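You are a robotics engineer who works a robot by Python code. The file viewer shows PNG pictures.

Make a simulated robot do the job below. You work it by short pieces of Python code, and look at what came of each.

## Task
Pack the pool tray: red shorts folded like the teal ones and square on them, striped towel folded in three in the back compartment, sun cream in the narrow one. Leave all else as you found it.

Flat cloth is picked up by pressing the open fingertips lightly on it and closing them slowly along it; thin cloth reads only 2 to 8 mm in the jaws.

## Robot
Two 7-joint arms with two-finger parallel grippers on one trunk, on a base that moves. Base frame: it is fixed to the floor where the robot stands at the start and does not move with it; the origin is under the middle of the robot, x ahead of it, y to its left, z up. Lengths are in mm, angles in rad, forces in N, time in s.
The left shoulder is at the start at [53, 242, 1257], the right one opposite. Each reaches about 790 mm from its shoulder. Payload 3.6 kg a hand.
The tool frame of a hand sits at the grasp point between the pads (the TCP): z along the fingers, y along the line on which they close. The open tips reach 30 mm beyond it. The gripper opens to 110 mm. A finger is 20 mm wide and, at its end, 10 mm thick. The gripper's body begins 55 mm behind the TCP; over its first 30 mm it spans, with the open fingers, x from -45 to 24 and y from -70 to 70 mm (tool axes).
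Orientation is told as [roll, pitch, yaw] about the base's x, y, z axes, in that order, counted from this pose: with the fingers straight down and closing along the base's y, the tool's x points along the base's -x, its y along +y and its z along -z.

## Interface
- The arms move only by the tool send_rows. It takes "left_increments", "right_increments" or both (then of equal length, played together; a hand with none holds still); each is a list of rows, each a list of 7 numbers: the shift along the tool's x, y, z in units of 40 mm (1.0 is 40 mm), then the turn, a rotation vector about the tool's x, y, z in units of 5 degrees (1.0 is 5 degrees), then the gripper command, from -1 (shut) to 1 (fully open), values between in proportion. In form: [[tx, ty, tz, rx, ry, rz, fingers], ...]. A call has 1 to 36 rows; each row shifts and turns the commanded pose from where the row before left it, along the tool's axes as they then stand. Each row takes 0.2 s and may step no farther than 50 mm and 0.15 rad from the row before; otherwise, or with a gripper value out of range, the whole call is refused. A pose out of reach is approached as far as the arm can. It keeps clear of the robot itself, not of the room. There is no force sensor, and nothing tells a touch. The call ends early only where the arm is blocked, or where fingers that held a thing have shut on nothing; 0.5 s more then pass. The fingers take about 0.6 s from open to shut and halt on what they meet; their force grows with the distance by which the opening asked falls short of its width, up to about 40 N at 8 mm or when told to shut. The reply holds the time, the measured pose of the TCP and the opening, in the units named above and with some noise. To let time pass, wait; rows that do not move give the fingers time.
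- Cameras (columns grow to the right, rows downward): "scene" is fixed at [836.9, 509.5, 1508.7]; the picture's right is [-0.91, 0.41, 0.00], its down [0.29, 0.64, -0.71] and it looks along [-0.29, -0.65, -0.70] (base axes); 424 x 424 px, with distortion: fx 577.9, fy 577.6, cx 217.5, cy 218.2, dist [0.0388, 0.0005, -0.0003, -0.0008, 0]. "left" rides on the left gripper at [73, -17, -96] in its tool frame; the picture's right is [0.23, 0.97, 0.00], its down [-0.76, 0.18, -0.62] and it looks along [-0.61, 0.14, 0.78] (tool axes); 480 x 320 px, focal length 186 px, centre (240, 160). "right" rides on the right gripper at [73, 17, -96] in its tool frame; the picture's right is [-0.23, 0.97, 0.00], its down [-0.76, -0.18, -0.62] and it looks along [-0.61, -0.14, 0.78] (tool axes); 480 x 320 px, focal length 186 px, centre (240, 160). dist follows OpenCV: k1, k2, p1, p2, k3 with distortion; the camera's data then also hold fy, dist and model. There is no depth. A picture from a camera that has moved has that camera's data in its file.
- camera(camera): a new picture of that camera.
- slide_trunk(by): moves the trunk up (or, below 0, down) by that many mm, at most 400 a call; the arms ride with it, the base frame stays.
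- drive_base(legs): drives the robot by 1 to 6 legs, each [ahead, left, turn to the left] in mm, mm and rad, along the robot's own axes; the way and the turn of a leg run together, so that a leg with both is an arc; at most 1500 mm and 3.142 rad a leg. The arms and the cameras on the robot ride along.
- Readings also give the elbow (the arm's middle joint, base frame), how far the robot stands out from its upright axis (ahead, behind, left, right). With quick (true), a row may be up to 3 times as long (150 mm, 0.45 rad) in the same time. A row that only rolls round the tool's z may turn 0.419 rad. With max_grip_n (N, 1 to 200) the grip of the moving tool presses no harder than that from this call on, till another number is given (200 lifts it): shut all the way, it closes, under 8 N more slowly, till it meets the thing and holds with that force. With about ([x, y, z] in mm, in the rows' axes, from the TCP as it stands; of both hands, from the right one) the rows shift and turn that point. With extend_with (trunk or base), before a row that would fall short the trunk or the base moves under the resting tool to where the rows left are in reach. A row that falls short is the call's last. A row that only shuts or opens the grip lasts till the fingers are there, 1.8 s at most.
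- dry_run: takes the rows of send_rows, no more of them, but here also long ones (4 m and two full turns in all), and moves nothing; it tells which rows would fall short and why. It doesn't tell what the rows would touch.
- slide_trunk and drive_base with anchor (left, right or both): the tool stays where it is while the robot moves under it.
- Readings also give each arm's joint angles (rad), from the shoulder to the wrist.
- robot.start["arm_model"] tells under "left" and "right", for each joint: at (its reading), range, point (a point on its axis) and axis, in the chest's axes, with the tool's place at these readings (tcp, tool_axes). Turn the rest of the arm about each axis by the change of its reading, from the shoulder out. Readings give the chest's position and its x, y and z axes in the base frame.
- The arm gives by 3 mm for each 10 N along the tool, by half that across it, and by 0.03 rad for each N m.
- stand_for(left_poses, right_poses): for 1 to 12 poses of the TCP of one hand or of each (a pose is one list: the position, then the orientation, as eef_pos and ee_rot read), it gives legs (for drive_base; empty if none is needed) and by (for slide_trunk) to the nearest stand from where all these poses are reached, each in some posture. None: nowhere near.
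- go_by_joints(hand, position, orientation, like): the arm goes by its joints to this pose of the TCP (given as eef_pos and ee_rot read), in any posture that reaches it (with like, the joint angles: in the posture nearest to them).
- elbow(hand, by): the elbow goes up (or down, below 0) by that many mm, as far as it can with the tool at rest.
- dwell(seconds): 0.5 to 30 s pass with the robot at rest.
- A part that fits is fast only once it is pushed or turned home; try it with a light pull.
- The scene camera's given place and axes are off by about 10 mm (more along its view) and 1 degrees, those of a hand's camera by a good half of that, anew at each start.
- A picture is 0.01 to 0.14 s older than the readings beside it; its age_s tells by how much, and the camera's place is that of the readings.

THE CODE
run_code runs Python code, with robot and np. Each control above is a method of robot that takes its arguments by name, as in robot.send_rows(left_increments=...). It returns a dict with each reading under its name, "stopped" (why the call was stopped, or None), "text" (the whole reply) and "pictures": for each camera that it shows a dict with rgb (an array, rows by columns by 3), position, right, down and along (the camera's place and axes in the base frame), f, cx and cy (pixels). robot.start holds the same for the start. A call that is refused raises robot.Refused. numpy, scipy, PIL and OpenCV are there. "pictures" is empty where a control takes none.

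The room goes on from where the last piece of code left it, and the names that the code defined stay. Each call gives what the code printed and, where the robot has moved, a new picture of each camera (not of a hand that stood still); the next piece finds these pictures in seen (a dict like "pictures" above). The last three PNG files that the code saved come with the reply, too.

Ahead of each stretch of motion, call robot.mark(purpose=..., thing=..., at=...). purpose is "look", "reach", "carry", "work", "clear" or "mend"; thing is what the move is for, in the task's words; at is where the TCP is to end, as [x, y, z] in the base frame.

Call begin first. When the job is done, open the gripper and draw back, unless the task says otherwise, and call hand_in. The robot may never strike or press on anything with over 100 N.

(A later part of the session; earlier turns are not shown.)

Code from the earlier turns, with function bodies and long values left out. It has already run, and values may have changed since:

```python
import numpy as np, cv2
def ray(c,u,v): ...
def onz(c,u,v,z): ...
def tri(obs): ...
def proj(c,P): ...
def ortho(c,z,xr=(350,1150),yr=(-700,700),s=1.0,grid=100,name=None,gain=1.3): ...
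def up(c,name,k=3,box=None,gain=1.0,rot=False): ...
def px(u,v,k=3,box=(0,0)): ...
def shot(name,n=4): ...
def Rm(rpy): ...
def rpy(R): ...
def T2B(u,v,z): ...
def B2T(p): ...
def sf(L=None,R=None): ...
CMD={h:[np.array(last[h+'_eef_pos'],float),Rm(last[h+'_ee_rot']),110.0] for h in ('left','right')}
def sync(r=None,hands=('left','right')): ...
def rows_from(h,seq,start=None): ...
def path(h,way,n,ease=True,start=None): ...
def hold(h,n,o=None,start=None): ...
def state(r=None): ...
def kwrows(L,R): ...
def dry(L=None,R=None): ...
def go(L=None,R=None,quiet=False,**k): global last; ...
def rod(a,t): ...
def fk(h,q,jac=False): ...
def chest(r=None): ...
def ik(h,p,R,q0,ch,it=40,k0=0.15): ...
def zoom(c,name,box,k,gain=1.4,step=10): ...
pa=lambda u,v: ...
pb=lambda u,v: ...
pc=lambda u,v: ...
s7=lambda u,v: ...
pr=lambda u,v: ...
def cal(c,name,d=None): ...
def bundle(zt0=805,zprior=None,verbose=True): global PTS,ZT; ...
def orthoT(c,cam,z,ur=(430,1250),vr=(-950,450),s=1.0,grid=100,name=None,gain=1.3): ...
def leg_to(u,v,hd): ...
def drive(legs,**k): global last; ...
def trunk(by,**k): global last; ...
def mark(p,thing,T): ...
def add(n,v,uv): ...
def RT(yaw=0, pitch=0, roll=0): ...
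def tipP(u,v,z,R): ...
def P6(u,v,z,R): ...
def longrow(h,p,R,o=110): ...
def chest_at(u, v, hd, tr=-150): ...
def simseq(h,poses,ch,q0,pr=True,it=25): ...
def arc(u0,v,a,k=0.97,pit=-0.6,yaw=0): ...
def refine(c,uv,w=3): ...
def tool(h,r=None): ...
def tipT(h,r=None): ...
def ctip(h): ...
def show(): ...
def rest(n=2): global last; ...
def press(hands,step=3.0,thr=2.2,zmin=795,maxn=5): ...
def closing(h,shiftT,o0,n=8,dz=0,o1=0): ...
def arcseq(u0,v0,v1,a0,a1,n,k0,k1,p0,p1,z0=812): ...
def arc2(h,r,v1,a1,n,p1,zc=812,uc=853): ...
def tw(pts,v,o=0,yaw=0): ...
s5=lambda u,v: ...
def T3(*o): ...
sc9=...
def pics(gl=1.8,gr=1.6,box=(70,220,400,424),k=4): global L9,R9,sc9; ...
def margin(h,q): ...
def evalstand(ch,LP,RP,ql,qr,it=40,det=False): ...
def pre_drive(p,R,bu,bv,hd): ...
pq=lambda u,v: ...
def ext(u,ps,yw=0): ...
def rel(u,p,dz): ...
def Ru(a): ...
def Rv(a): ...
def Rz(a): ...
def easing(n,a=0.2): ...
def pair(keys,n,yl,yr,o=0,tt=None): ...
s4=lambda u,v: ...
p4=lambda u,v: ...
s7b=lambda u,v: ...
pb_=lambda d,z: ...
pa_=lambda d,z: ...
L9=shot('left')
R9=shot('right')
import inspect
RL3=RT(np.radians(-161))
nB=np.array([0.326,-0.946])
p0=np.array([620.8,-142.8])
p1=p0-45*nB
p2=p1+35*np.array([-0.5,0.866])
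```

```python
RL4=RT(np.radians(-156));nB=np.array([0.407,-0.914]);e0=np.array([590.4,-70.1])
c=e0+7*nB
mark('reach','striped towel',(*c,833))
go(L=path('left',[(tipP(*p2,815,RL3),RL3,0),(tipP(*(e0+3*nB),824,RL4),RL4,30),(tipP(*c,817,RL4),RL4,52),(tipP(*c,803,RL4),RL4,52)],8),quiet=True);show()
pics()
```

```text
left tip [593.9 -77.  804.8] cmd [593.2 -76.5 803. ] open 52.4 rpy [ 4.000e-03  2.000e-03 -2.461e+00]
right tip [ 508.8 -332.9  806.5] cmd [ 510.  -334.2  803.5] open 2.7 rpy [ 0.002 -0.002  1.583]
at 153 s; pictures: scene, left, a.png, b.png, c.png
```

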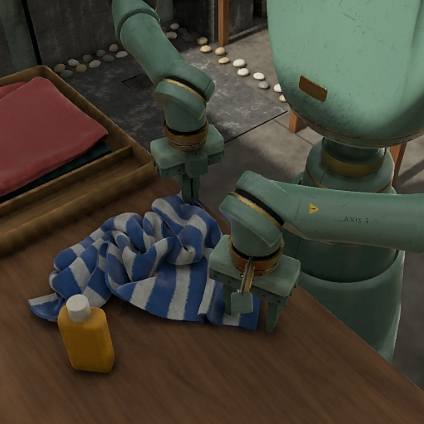

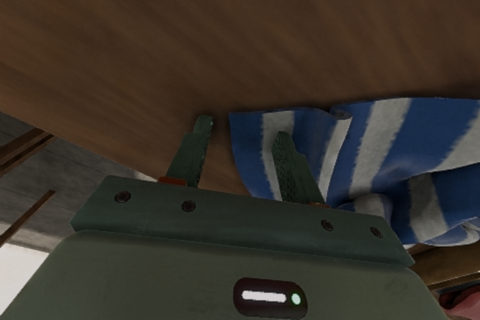

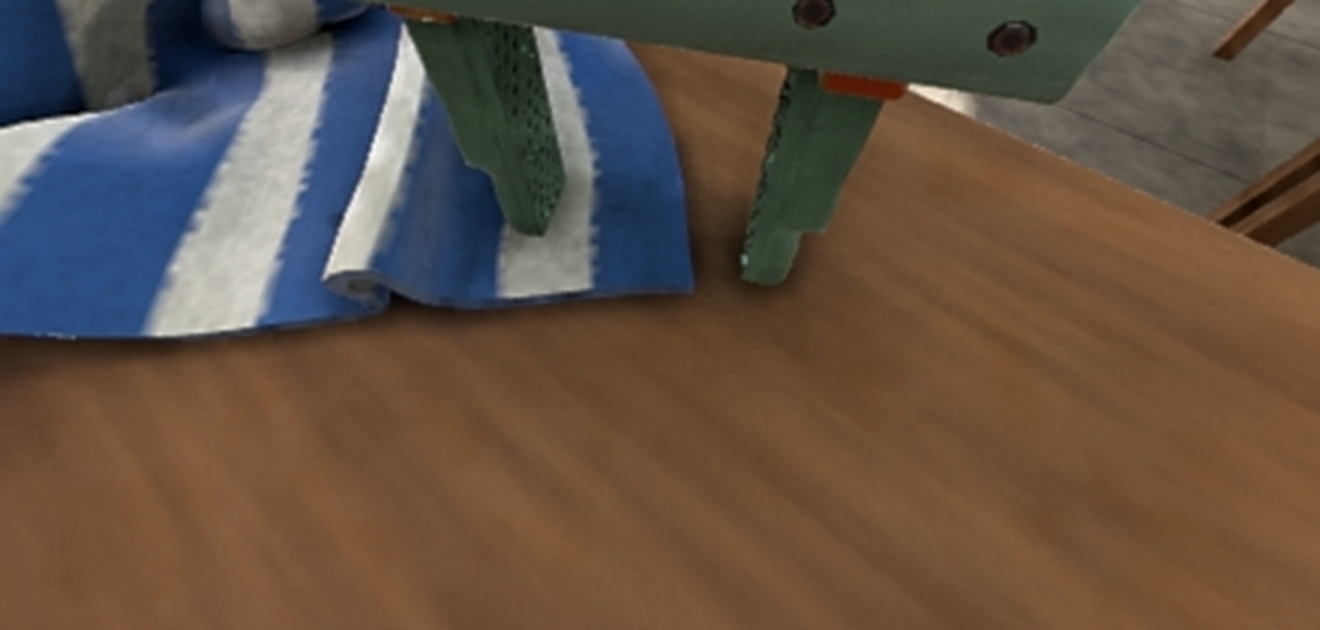

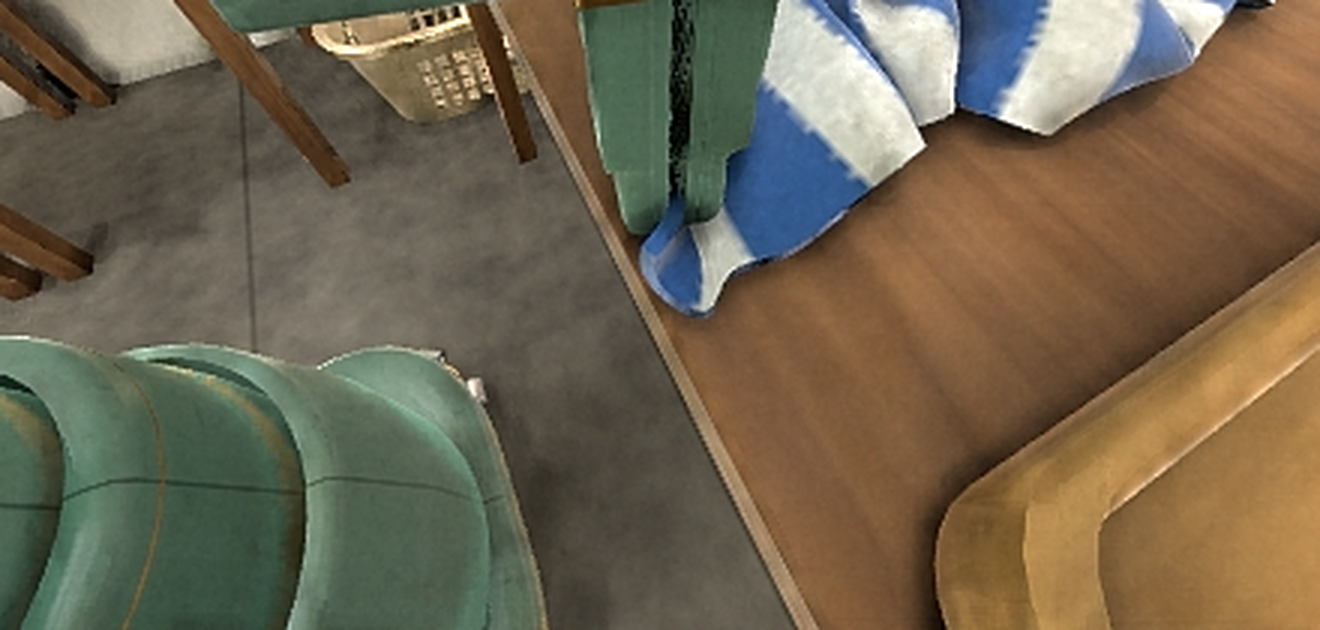

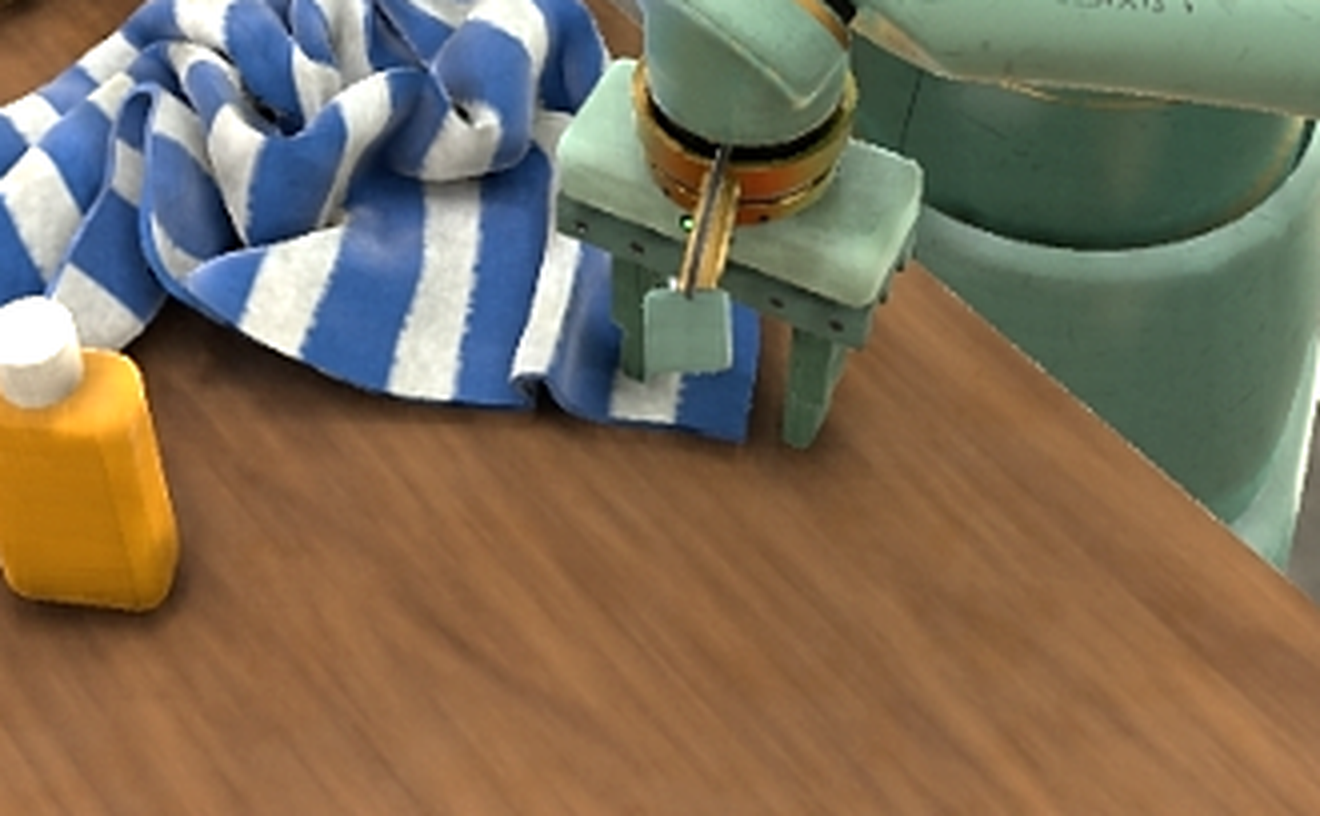

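```python
mark('work','striped towel',(*(c+24*nB),833))
go(L=closing('left',(*(24*nB),0),52,8,dz=-0.7),quiet=True);show()
pics()
```

```text
left tip [603.7 -98.6 804.6] cmd [603.  -98.4 802.3] open 4.2 rpy [-2.000e-03  2.000e-03 -2.457e+00]
right tip [ 508.6 -332.8  806.4] cmd [ 510.  -334.2  803.5] open 2.7 rpy [0.002 0.    1.583]
at 155 s; pictures: scene, left, a.png, b.png, c.png
```

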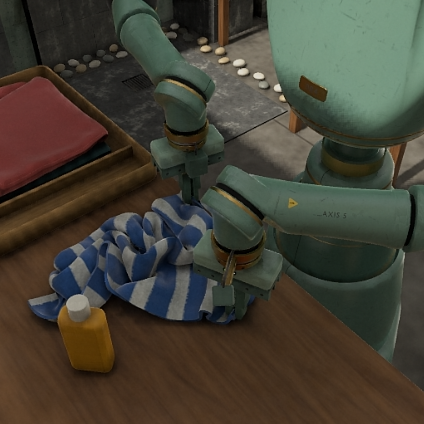

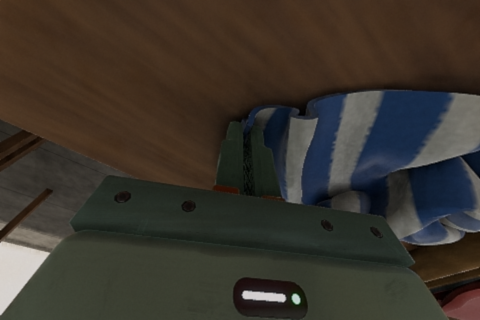

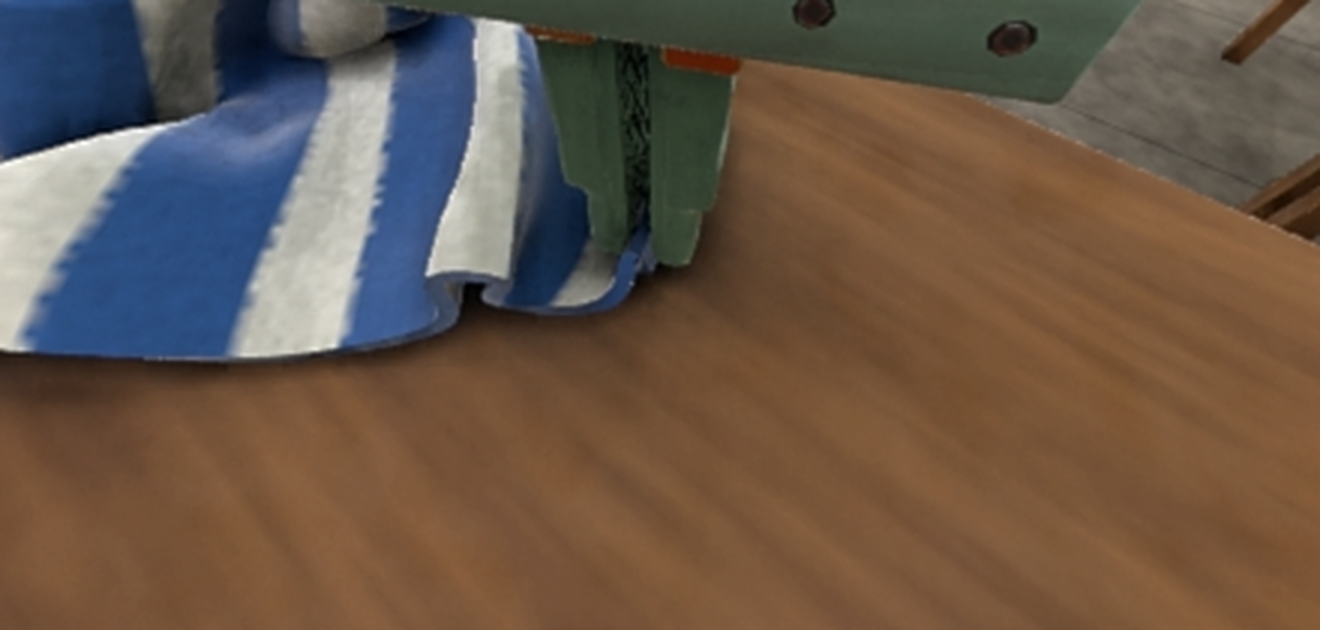

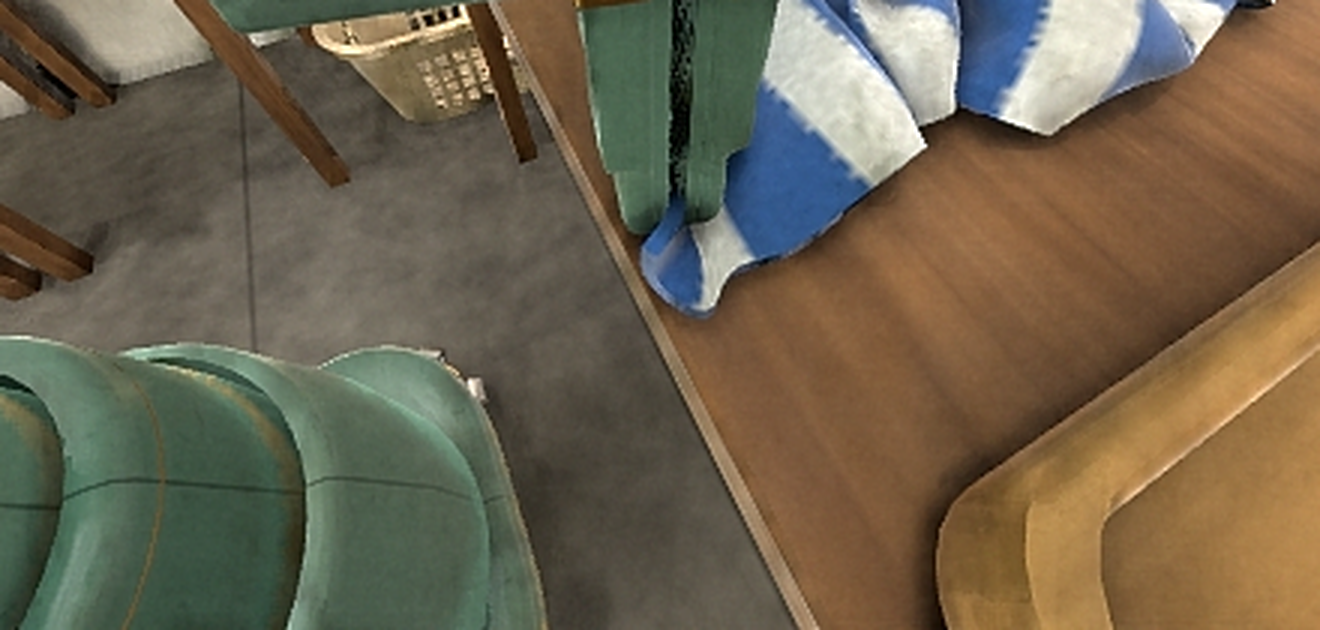

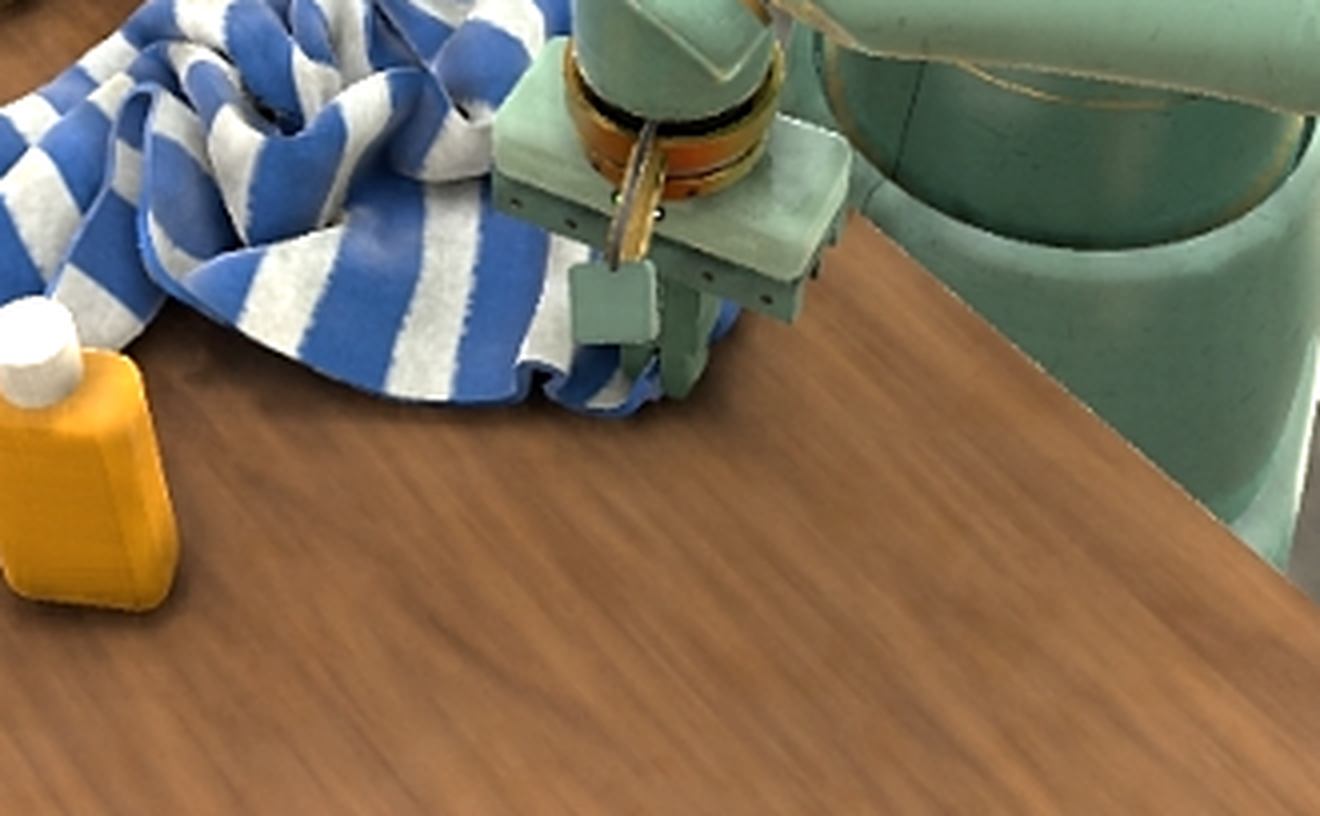

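```python
L9=shot('left',4);up(L9,'a.png',rot=True,gain=2.2,k=10,box=(200,85,320,165))
sc9=shot('scene',4);up(sc9,'c.png',gain=2.3,k=12,box=(190,280,270,340))
```

```text
at 155 s; pictures: a.png, c.png
```

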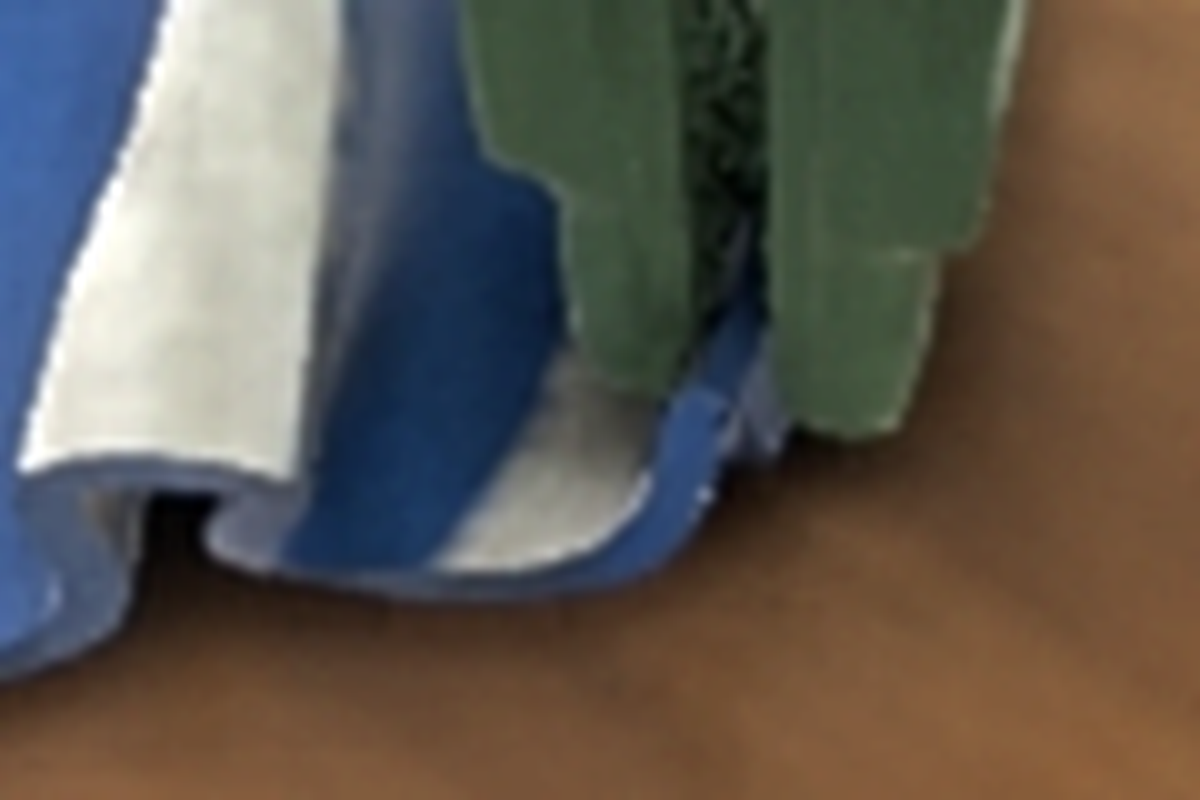

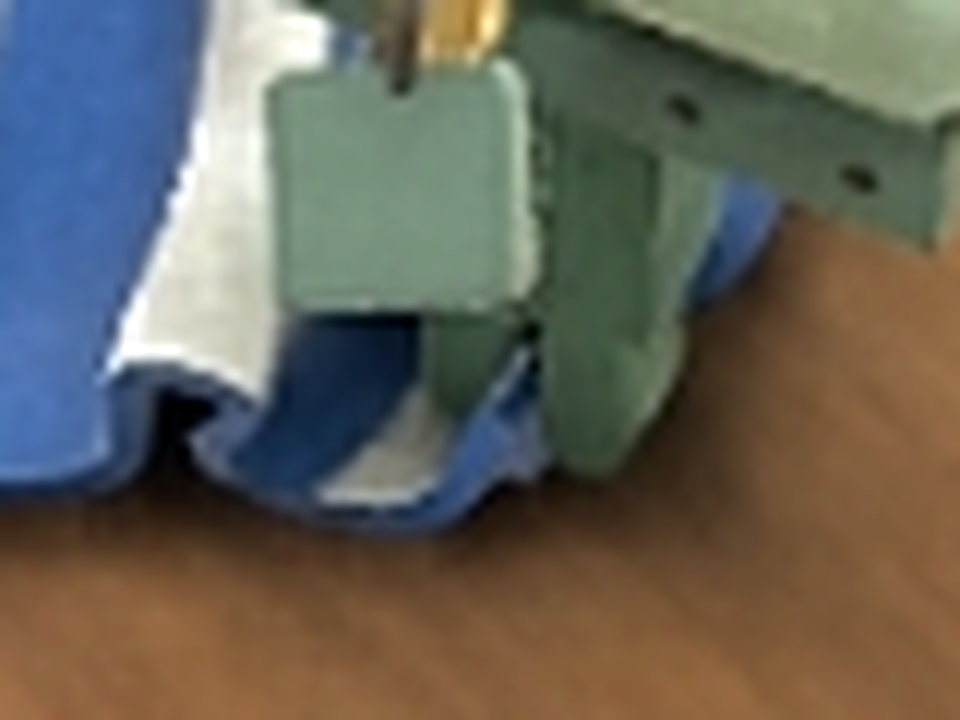

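```python
def ends(u,v,ph,sep):
    e=np.array([-np.sin(ph),np.cos(ph)]);c=np.array([u,v]);return c+e*sep/2,c-e*sep/2
ph=np.radians(-15);l,r=ends(580,-245,ph,250)
RLa=RT(ph-np.pi/2);RRa=RT(ph+np.pi/2)
L=path('left',[(CMD['left'][0]+[0,0,25],RL4,0),(tipP(*l,935,RLa),RLa,0)],12)
R=path('right',[(CMD['right'][0]+[0,0,25],CMD['right'][1],0),(tipP(*r,935,RRa),RRa,0)],12)
d=dry(L,R)
if 'every row' in d['text']:
    mark('work','striped towel',(*l,965))
    go(L,R);pics(box=(0,130,330,380))
```

```text
every row is in reach
left T [ 612.5 -124.1  965.6] rpy [ 0.003 -0.003 -1.571] open 4.0 | cmd-meas [-0.1 -0.1 -0.6] q [ 1.05  0.5  -1.07  1.73  1.87 -2.26  0.  ] elb [ 443.  106. 1103.]
right T [ 547.2 -365.1  966.6] rpy [ 0.002 -0.002  1.575] open 2.7 | cmd-meas [ 0.6 -0.5 -1.6] q [ 1.18  0.53 -1.33  1.95  1.9  -2.1   0.75] elb [ 456. -639. 1130.]
base T [ 147.7 -264.9] 0.268 chest [ 182. -264. 1258.] [0.9605, 0.2627, -0.0917] t 158.2 stopped None [520.0, 330.0, 440.0, 440.0] [-372.0, 392.0]
at 158 s; pictures: scene, right, left, a.png, b.png, c.png
```

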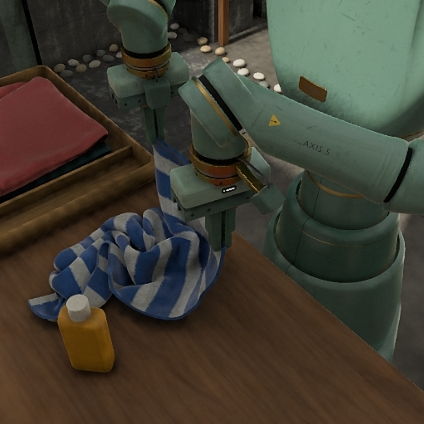

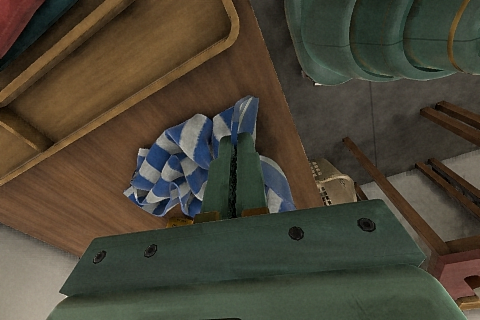

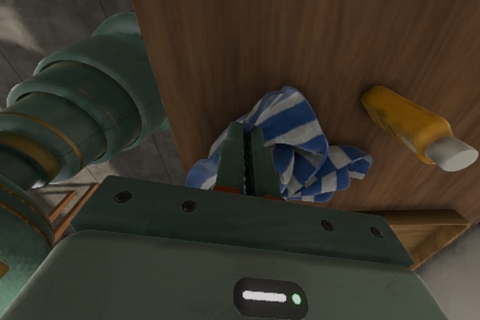

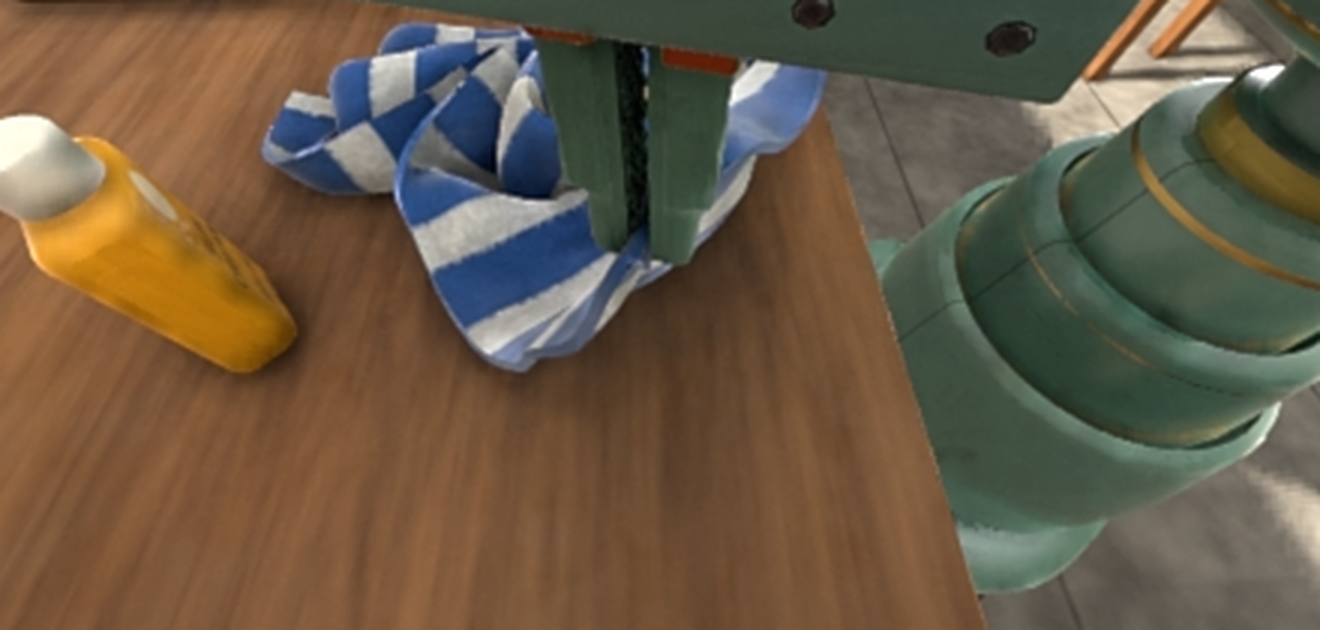

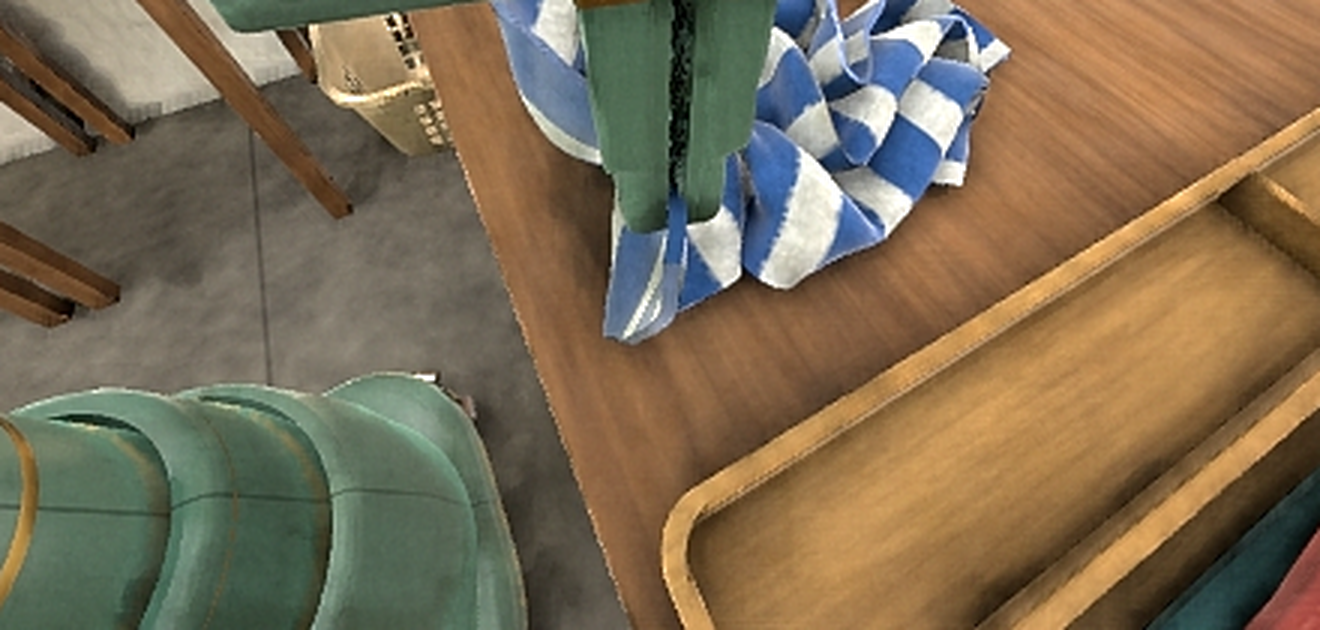

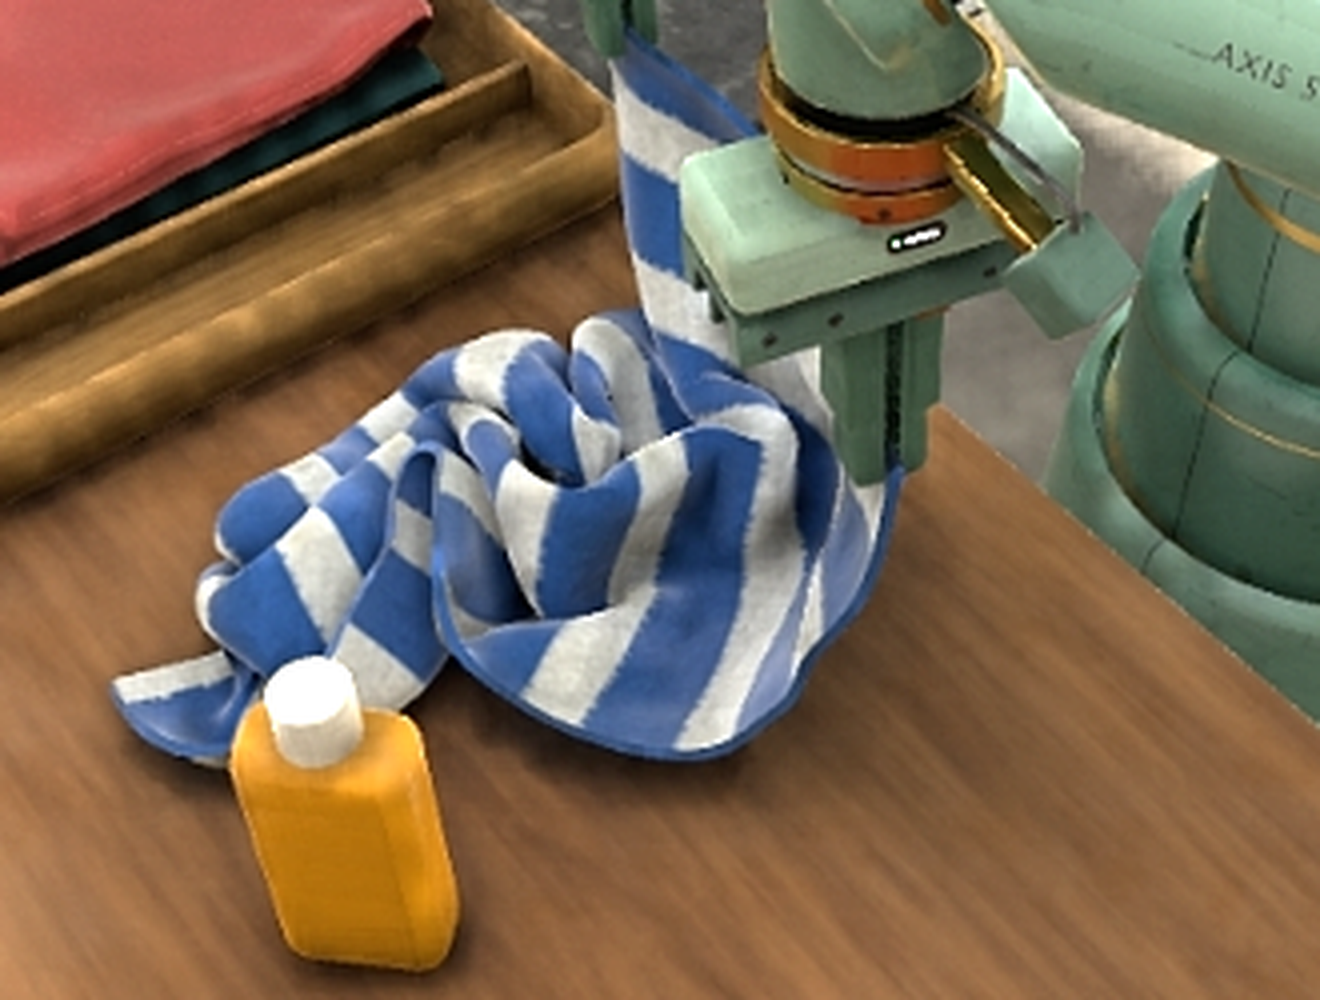

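```python
k0=(580,-245,935,ph,250,0)
k1=(620,-285,1130,0,280,0.55)
L,R=pair([k0,k1],12,-np.pi/2,np.pi/2)
d=dry(L,R)
if 'every row' in d['text']:
    mark('work','striped towel',B2T(L[-1][0]))
    go(L,R);pics(box=(0,30,330,350))
```

```text
every row is in reach
left T [ 604.1 -144.9 1155.2] rpy [ 0.551  0.002 -1.309] open 3.8 | cmd-meas [ 0.2 -0.1  0.4] q [ 1.48  0.57 -1.15  2.17  1.93 -2.38  0.7 ] elb [ 474.  125. 1217.]
right T [ 604.3 -424.1 1157.1] rpy [-5.500e-01 -1.000e-03  1.838e+00] open 2.7 | cmd-meas [ 0.2 -0.9 -1.5] q [ 1.5   0.73 -1.15  2.22  1.9  -2.25  0.56] elb [ 450. -693. 1227.]
base T [ 147.7 -264.9] 0.268 chest [ 182. -264. 1258.] [0.9606, 0.2626, -0.0913] t 161.1 stopped None [480.0, 330.0, 460.0, 500.0] [-372.0, 392.0]
at 162 s; pictures: scene, right, left, a.png, b.png, c.png
```

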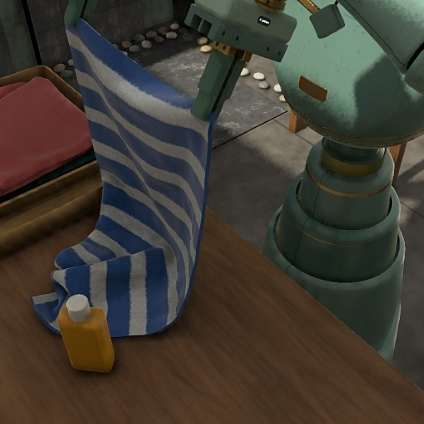

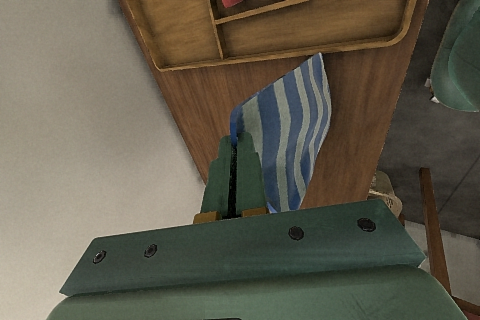

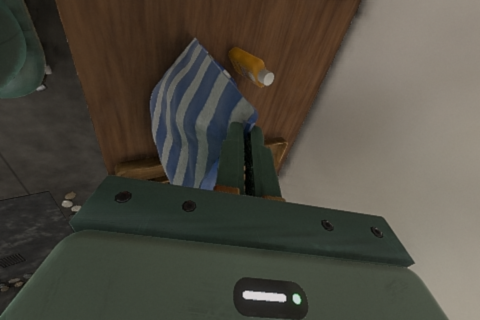

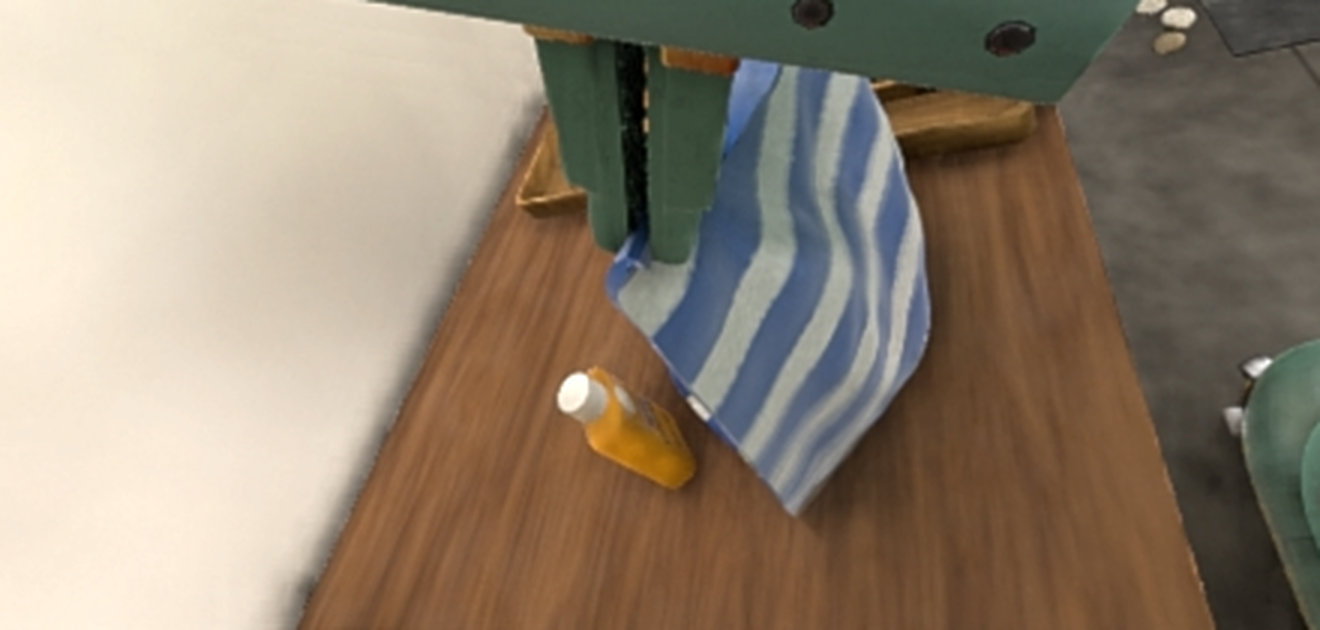

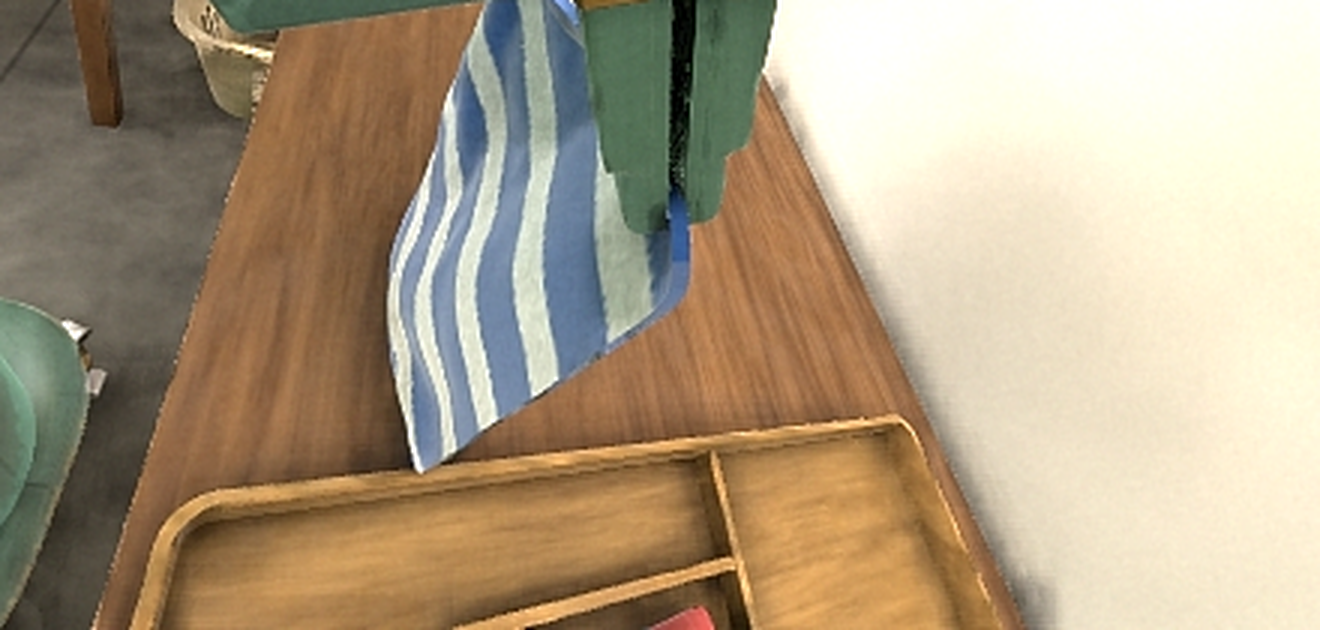

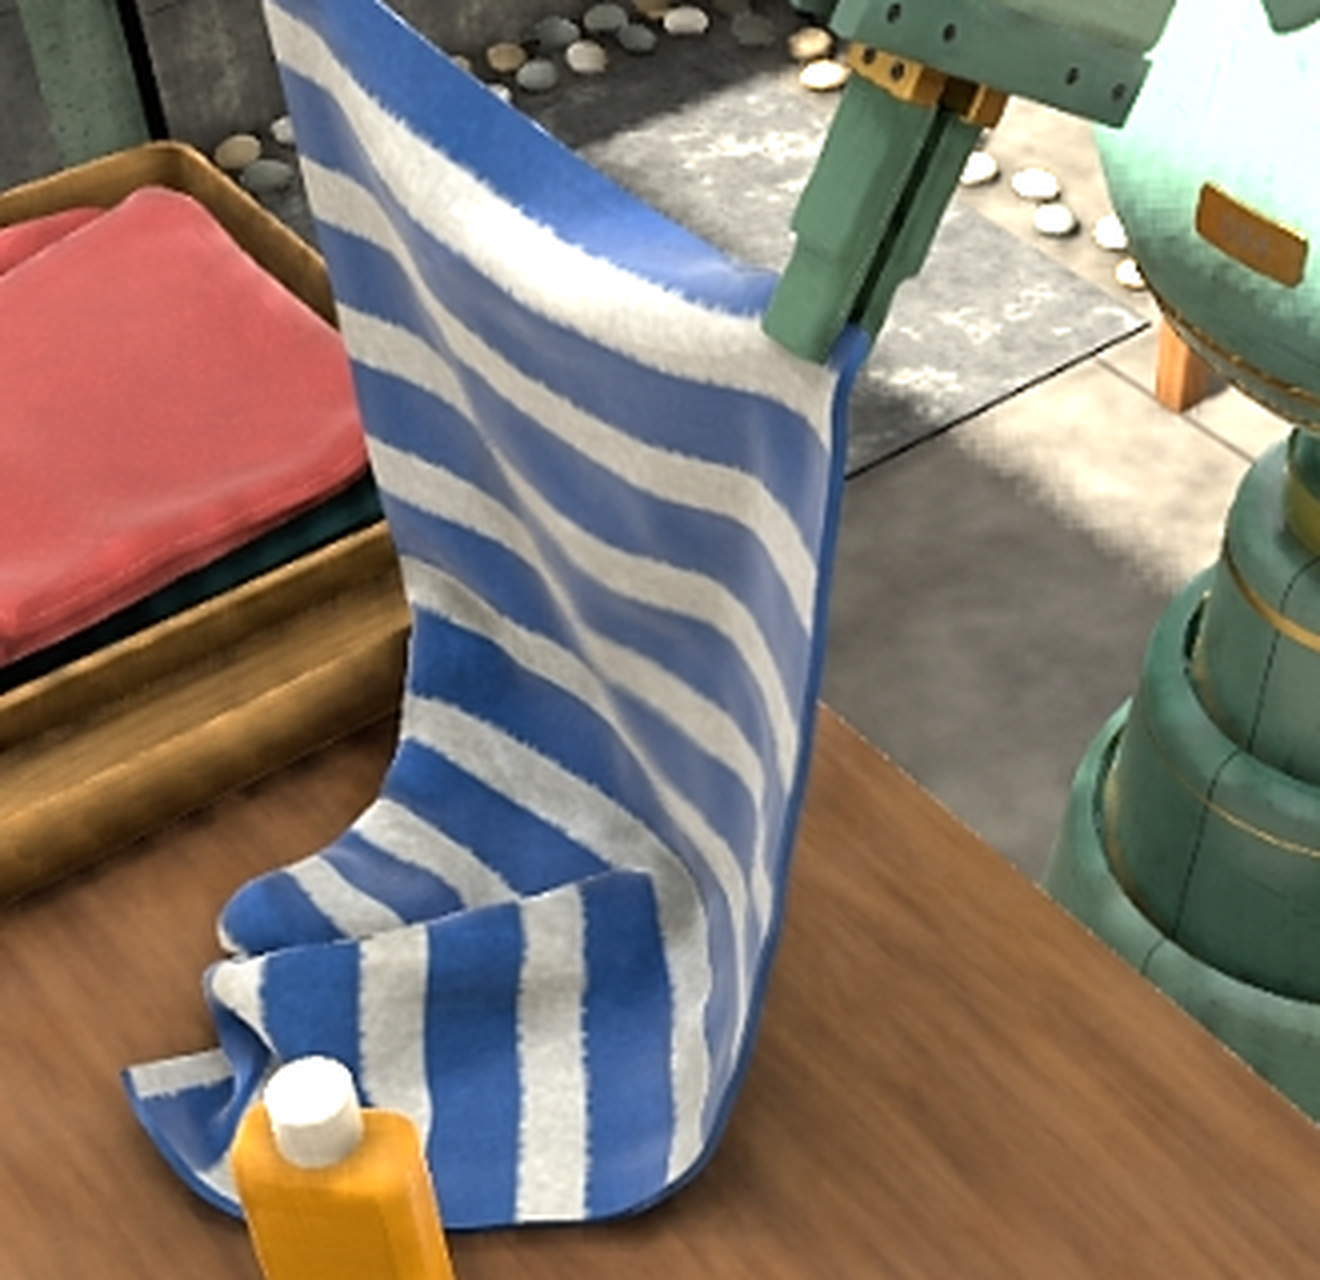

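```python
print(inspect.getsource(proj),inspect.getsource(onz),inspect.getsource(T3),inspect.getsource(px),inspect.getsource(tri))
sc9=shot('scene',4);up(sc9,'c.png',gain=2.1,k=7,box=(50,0,240,170))
C=cal(sc9,'scene')
for v in (-450,-425,-355,-285,-215,-145,-120):
    print(v,[ ((np.array(proj(C,T2B(620-12*np.sin(.55),v,z)))-[50,0])*7).round().tolist() for z in (1145,1130,1115)])
```

```text
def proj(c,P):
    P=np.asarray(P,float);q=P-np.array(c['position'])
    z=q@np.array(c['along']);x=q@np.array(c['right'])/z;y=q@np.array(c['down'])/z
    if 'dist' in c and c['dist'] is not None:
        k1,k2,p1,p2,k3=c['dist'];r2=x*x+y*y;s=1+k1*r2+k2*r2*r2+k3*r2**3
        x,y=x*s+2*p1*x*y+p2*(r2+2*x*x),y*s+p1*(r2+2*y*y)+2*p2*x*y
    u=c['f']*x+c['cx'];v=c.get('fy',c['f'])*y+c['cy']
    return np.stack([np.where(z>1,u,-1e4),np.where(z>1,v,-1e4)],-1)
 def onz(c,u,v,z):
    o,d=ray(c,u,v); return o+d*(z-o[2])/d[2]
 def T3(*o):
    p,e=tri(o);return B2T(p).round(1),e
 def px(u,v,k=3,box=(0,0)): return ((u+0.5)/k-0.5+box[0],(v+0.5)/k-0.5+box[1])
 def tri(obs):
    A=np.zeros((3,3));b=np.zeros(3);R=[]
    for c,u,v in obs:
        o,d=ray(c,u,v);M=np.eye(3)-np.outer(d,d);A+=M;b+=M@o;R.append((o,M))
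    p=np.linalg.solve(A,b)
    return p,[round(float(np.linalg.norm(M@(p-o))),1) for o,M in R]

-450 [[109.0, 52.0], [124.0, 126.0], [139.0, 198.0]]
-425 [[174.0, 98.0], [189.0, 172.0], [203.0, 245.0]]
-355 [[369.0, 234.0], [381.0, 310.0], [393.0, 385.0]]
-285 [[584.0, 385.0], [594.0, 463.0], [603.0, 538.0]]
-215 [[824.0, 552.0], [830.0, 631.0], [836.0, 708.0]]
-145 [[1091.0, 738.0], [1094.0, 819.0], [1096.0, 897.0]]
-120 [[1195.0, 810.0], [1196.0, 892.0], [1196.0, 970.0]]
at 163 s; pictures: c.png
```

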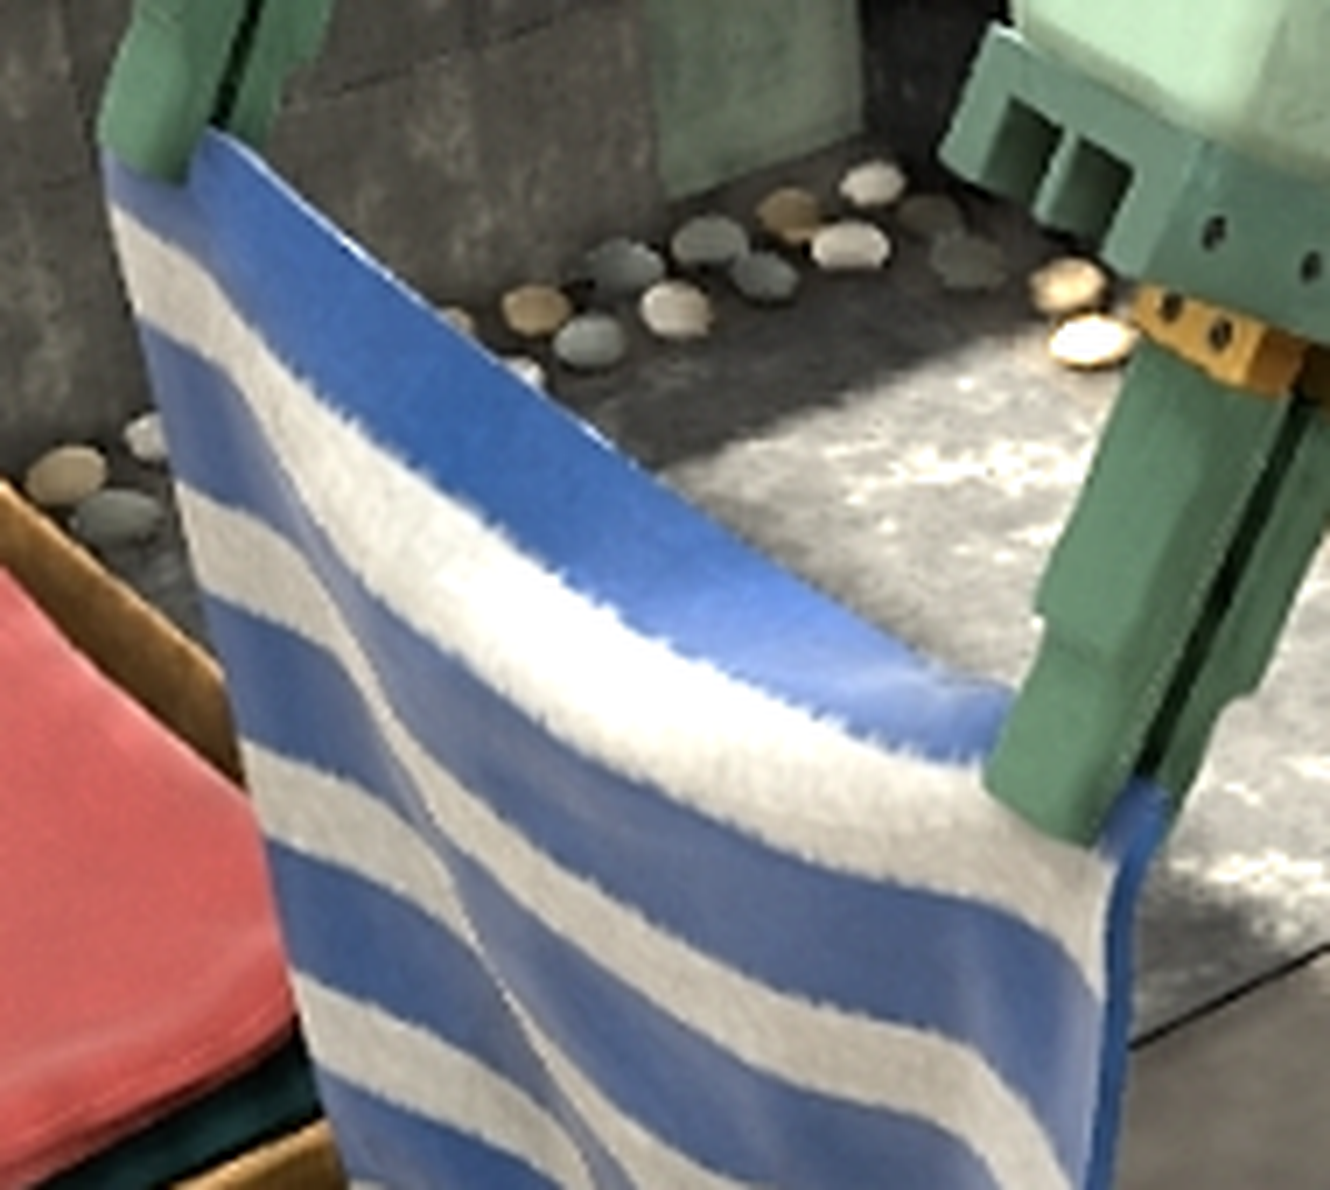

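```python
def onv(c,uu,vv,v0):
    o,d=ray(c,uu,vv);o=B2T(o);d=B2T(d);return o+d*(v0-o[1])/d[1]
CL=cal(L9,'left');CR=cal(R9,'right')
for p in [(108,200),(178,483),(240,740),(288,972)]:
    print('white top',onv(C,*px(*p,7,(50,0)),-448).round())
for p in [(298,155),(337,302),(367,437),(398,552),(410,697),(385,797),(318,855)]:
    print('white top',onv(C,*px(*p,4,(0,30)),-448).round())
E=np.array([(210,125),(430,300),(630,465),(800,585),(950,675),(1005,690)],float)
Ed=np.array([np.interp(np.linspace(0,5,200),range(6),E[:,i]) for i in (0,1)]).T
for q in [(727,155),(750,125),(778,65)]:
    best=min((T3((C,*px(*e,7,(50,0))),(CL,*pq(*q))) for e in Ed),key=lambda t:t[1][0]);print(best)
for q in [(557,2),(578,22)]:
    best=min((T3((C,*px(*e,7,(50,0))),(CR,*pq(*q))) for e in Ed),key=lambda t:t[1][0]);print(best)
```

```text
white top [ 622. -448. 1119.]
white top [ 619. -448. 1055.]
white top [ 617. -448.  991.]
white top [ 617. -448.  927.]
white top [ 621. -448. 1056.]
white top [ 617. -448.  991.]
white top [ 616. -448.  926.]
white top [ 613. -448.  863.]
white top [ 621. -448.  782.]
white top [ 643. -448.  732.]
white top [ 681. -448.  719.]
(array([ 603.7, -176.1, 1128.4]), [6.0, 6.0])
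(array([ 598.3, -186.7, 1123.9]), [2.8, 2.8])
(array([ 594.1, -217.4, 1115.9]), [0.0, 0.0])
(array([ 600.4, -339.5, 1123.5]), [0.0, 0.0])
(array([ 603.7, -355.5, 1128.8]), [0.1, 0.1])
at 163 s; pictures: none, as the robot has not moved
```

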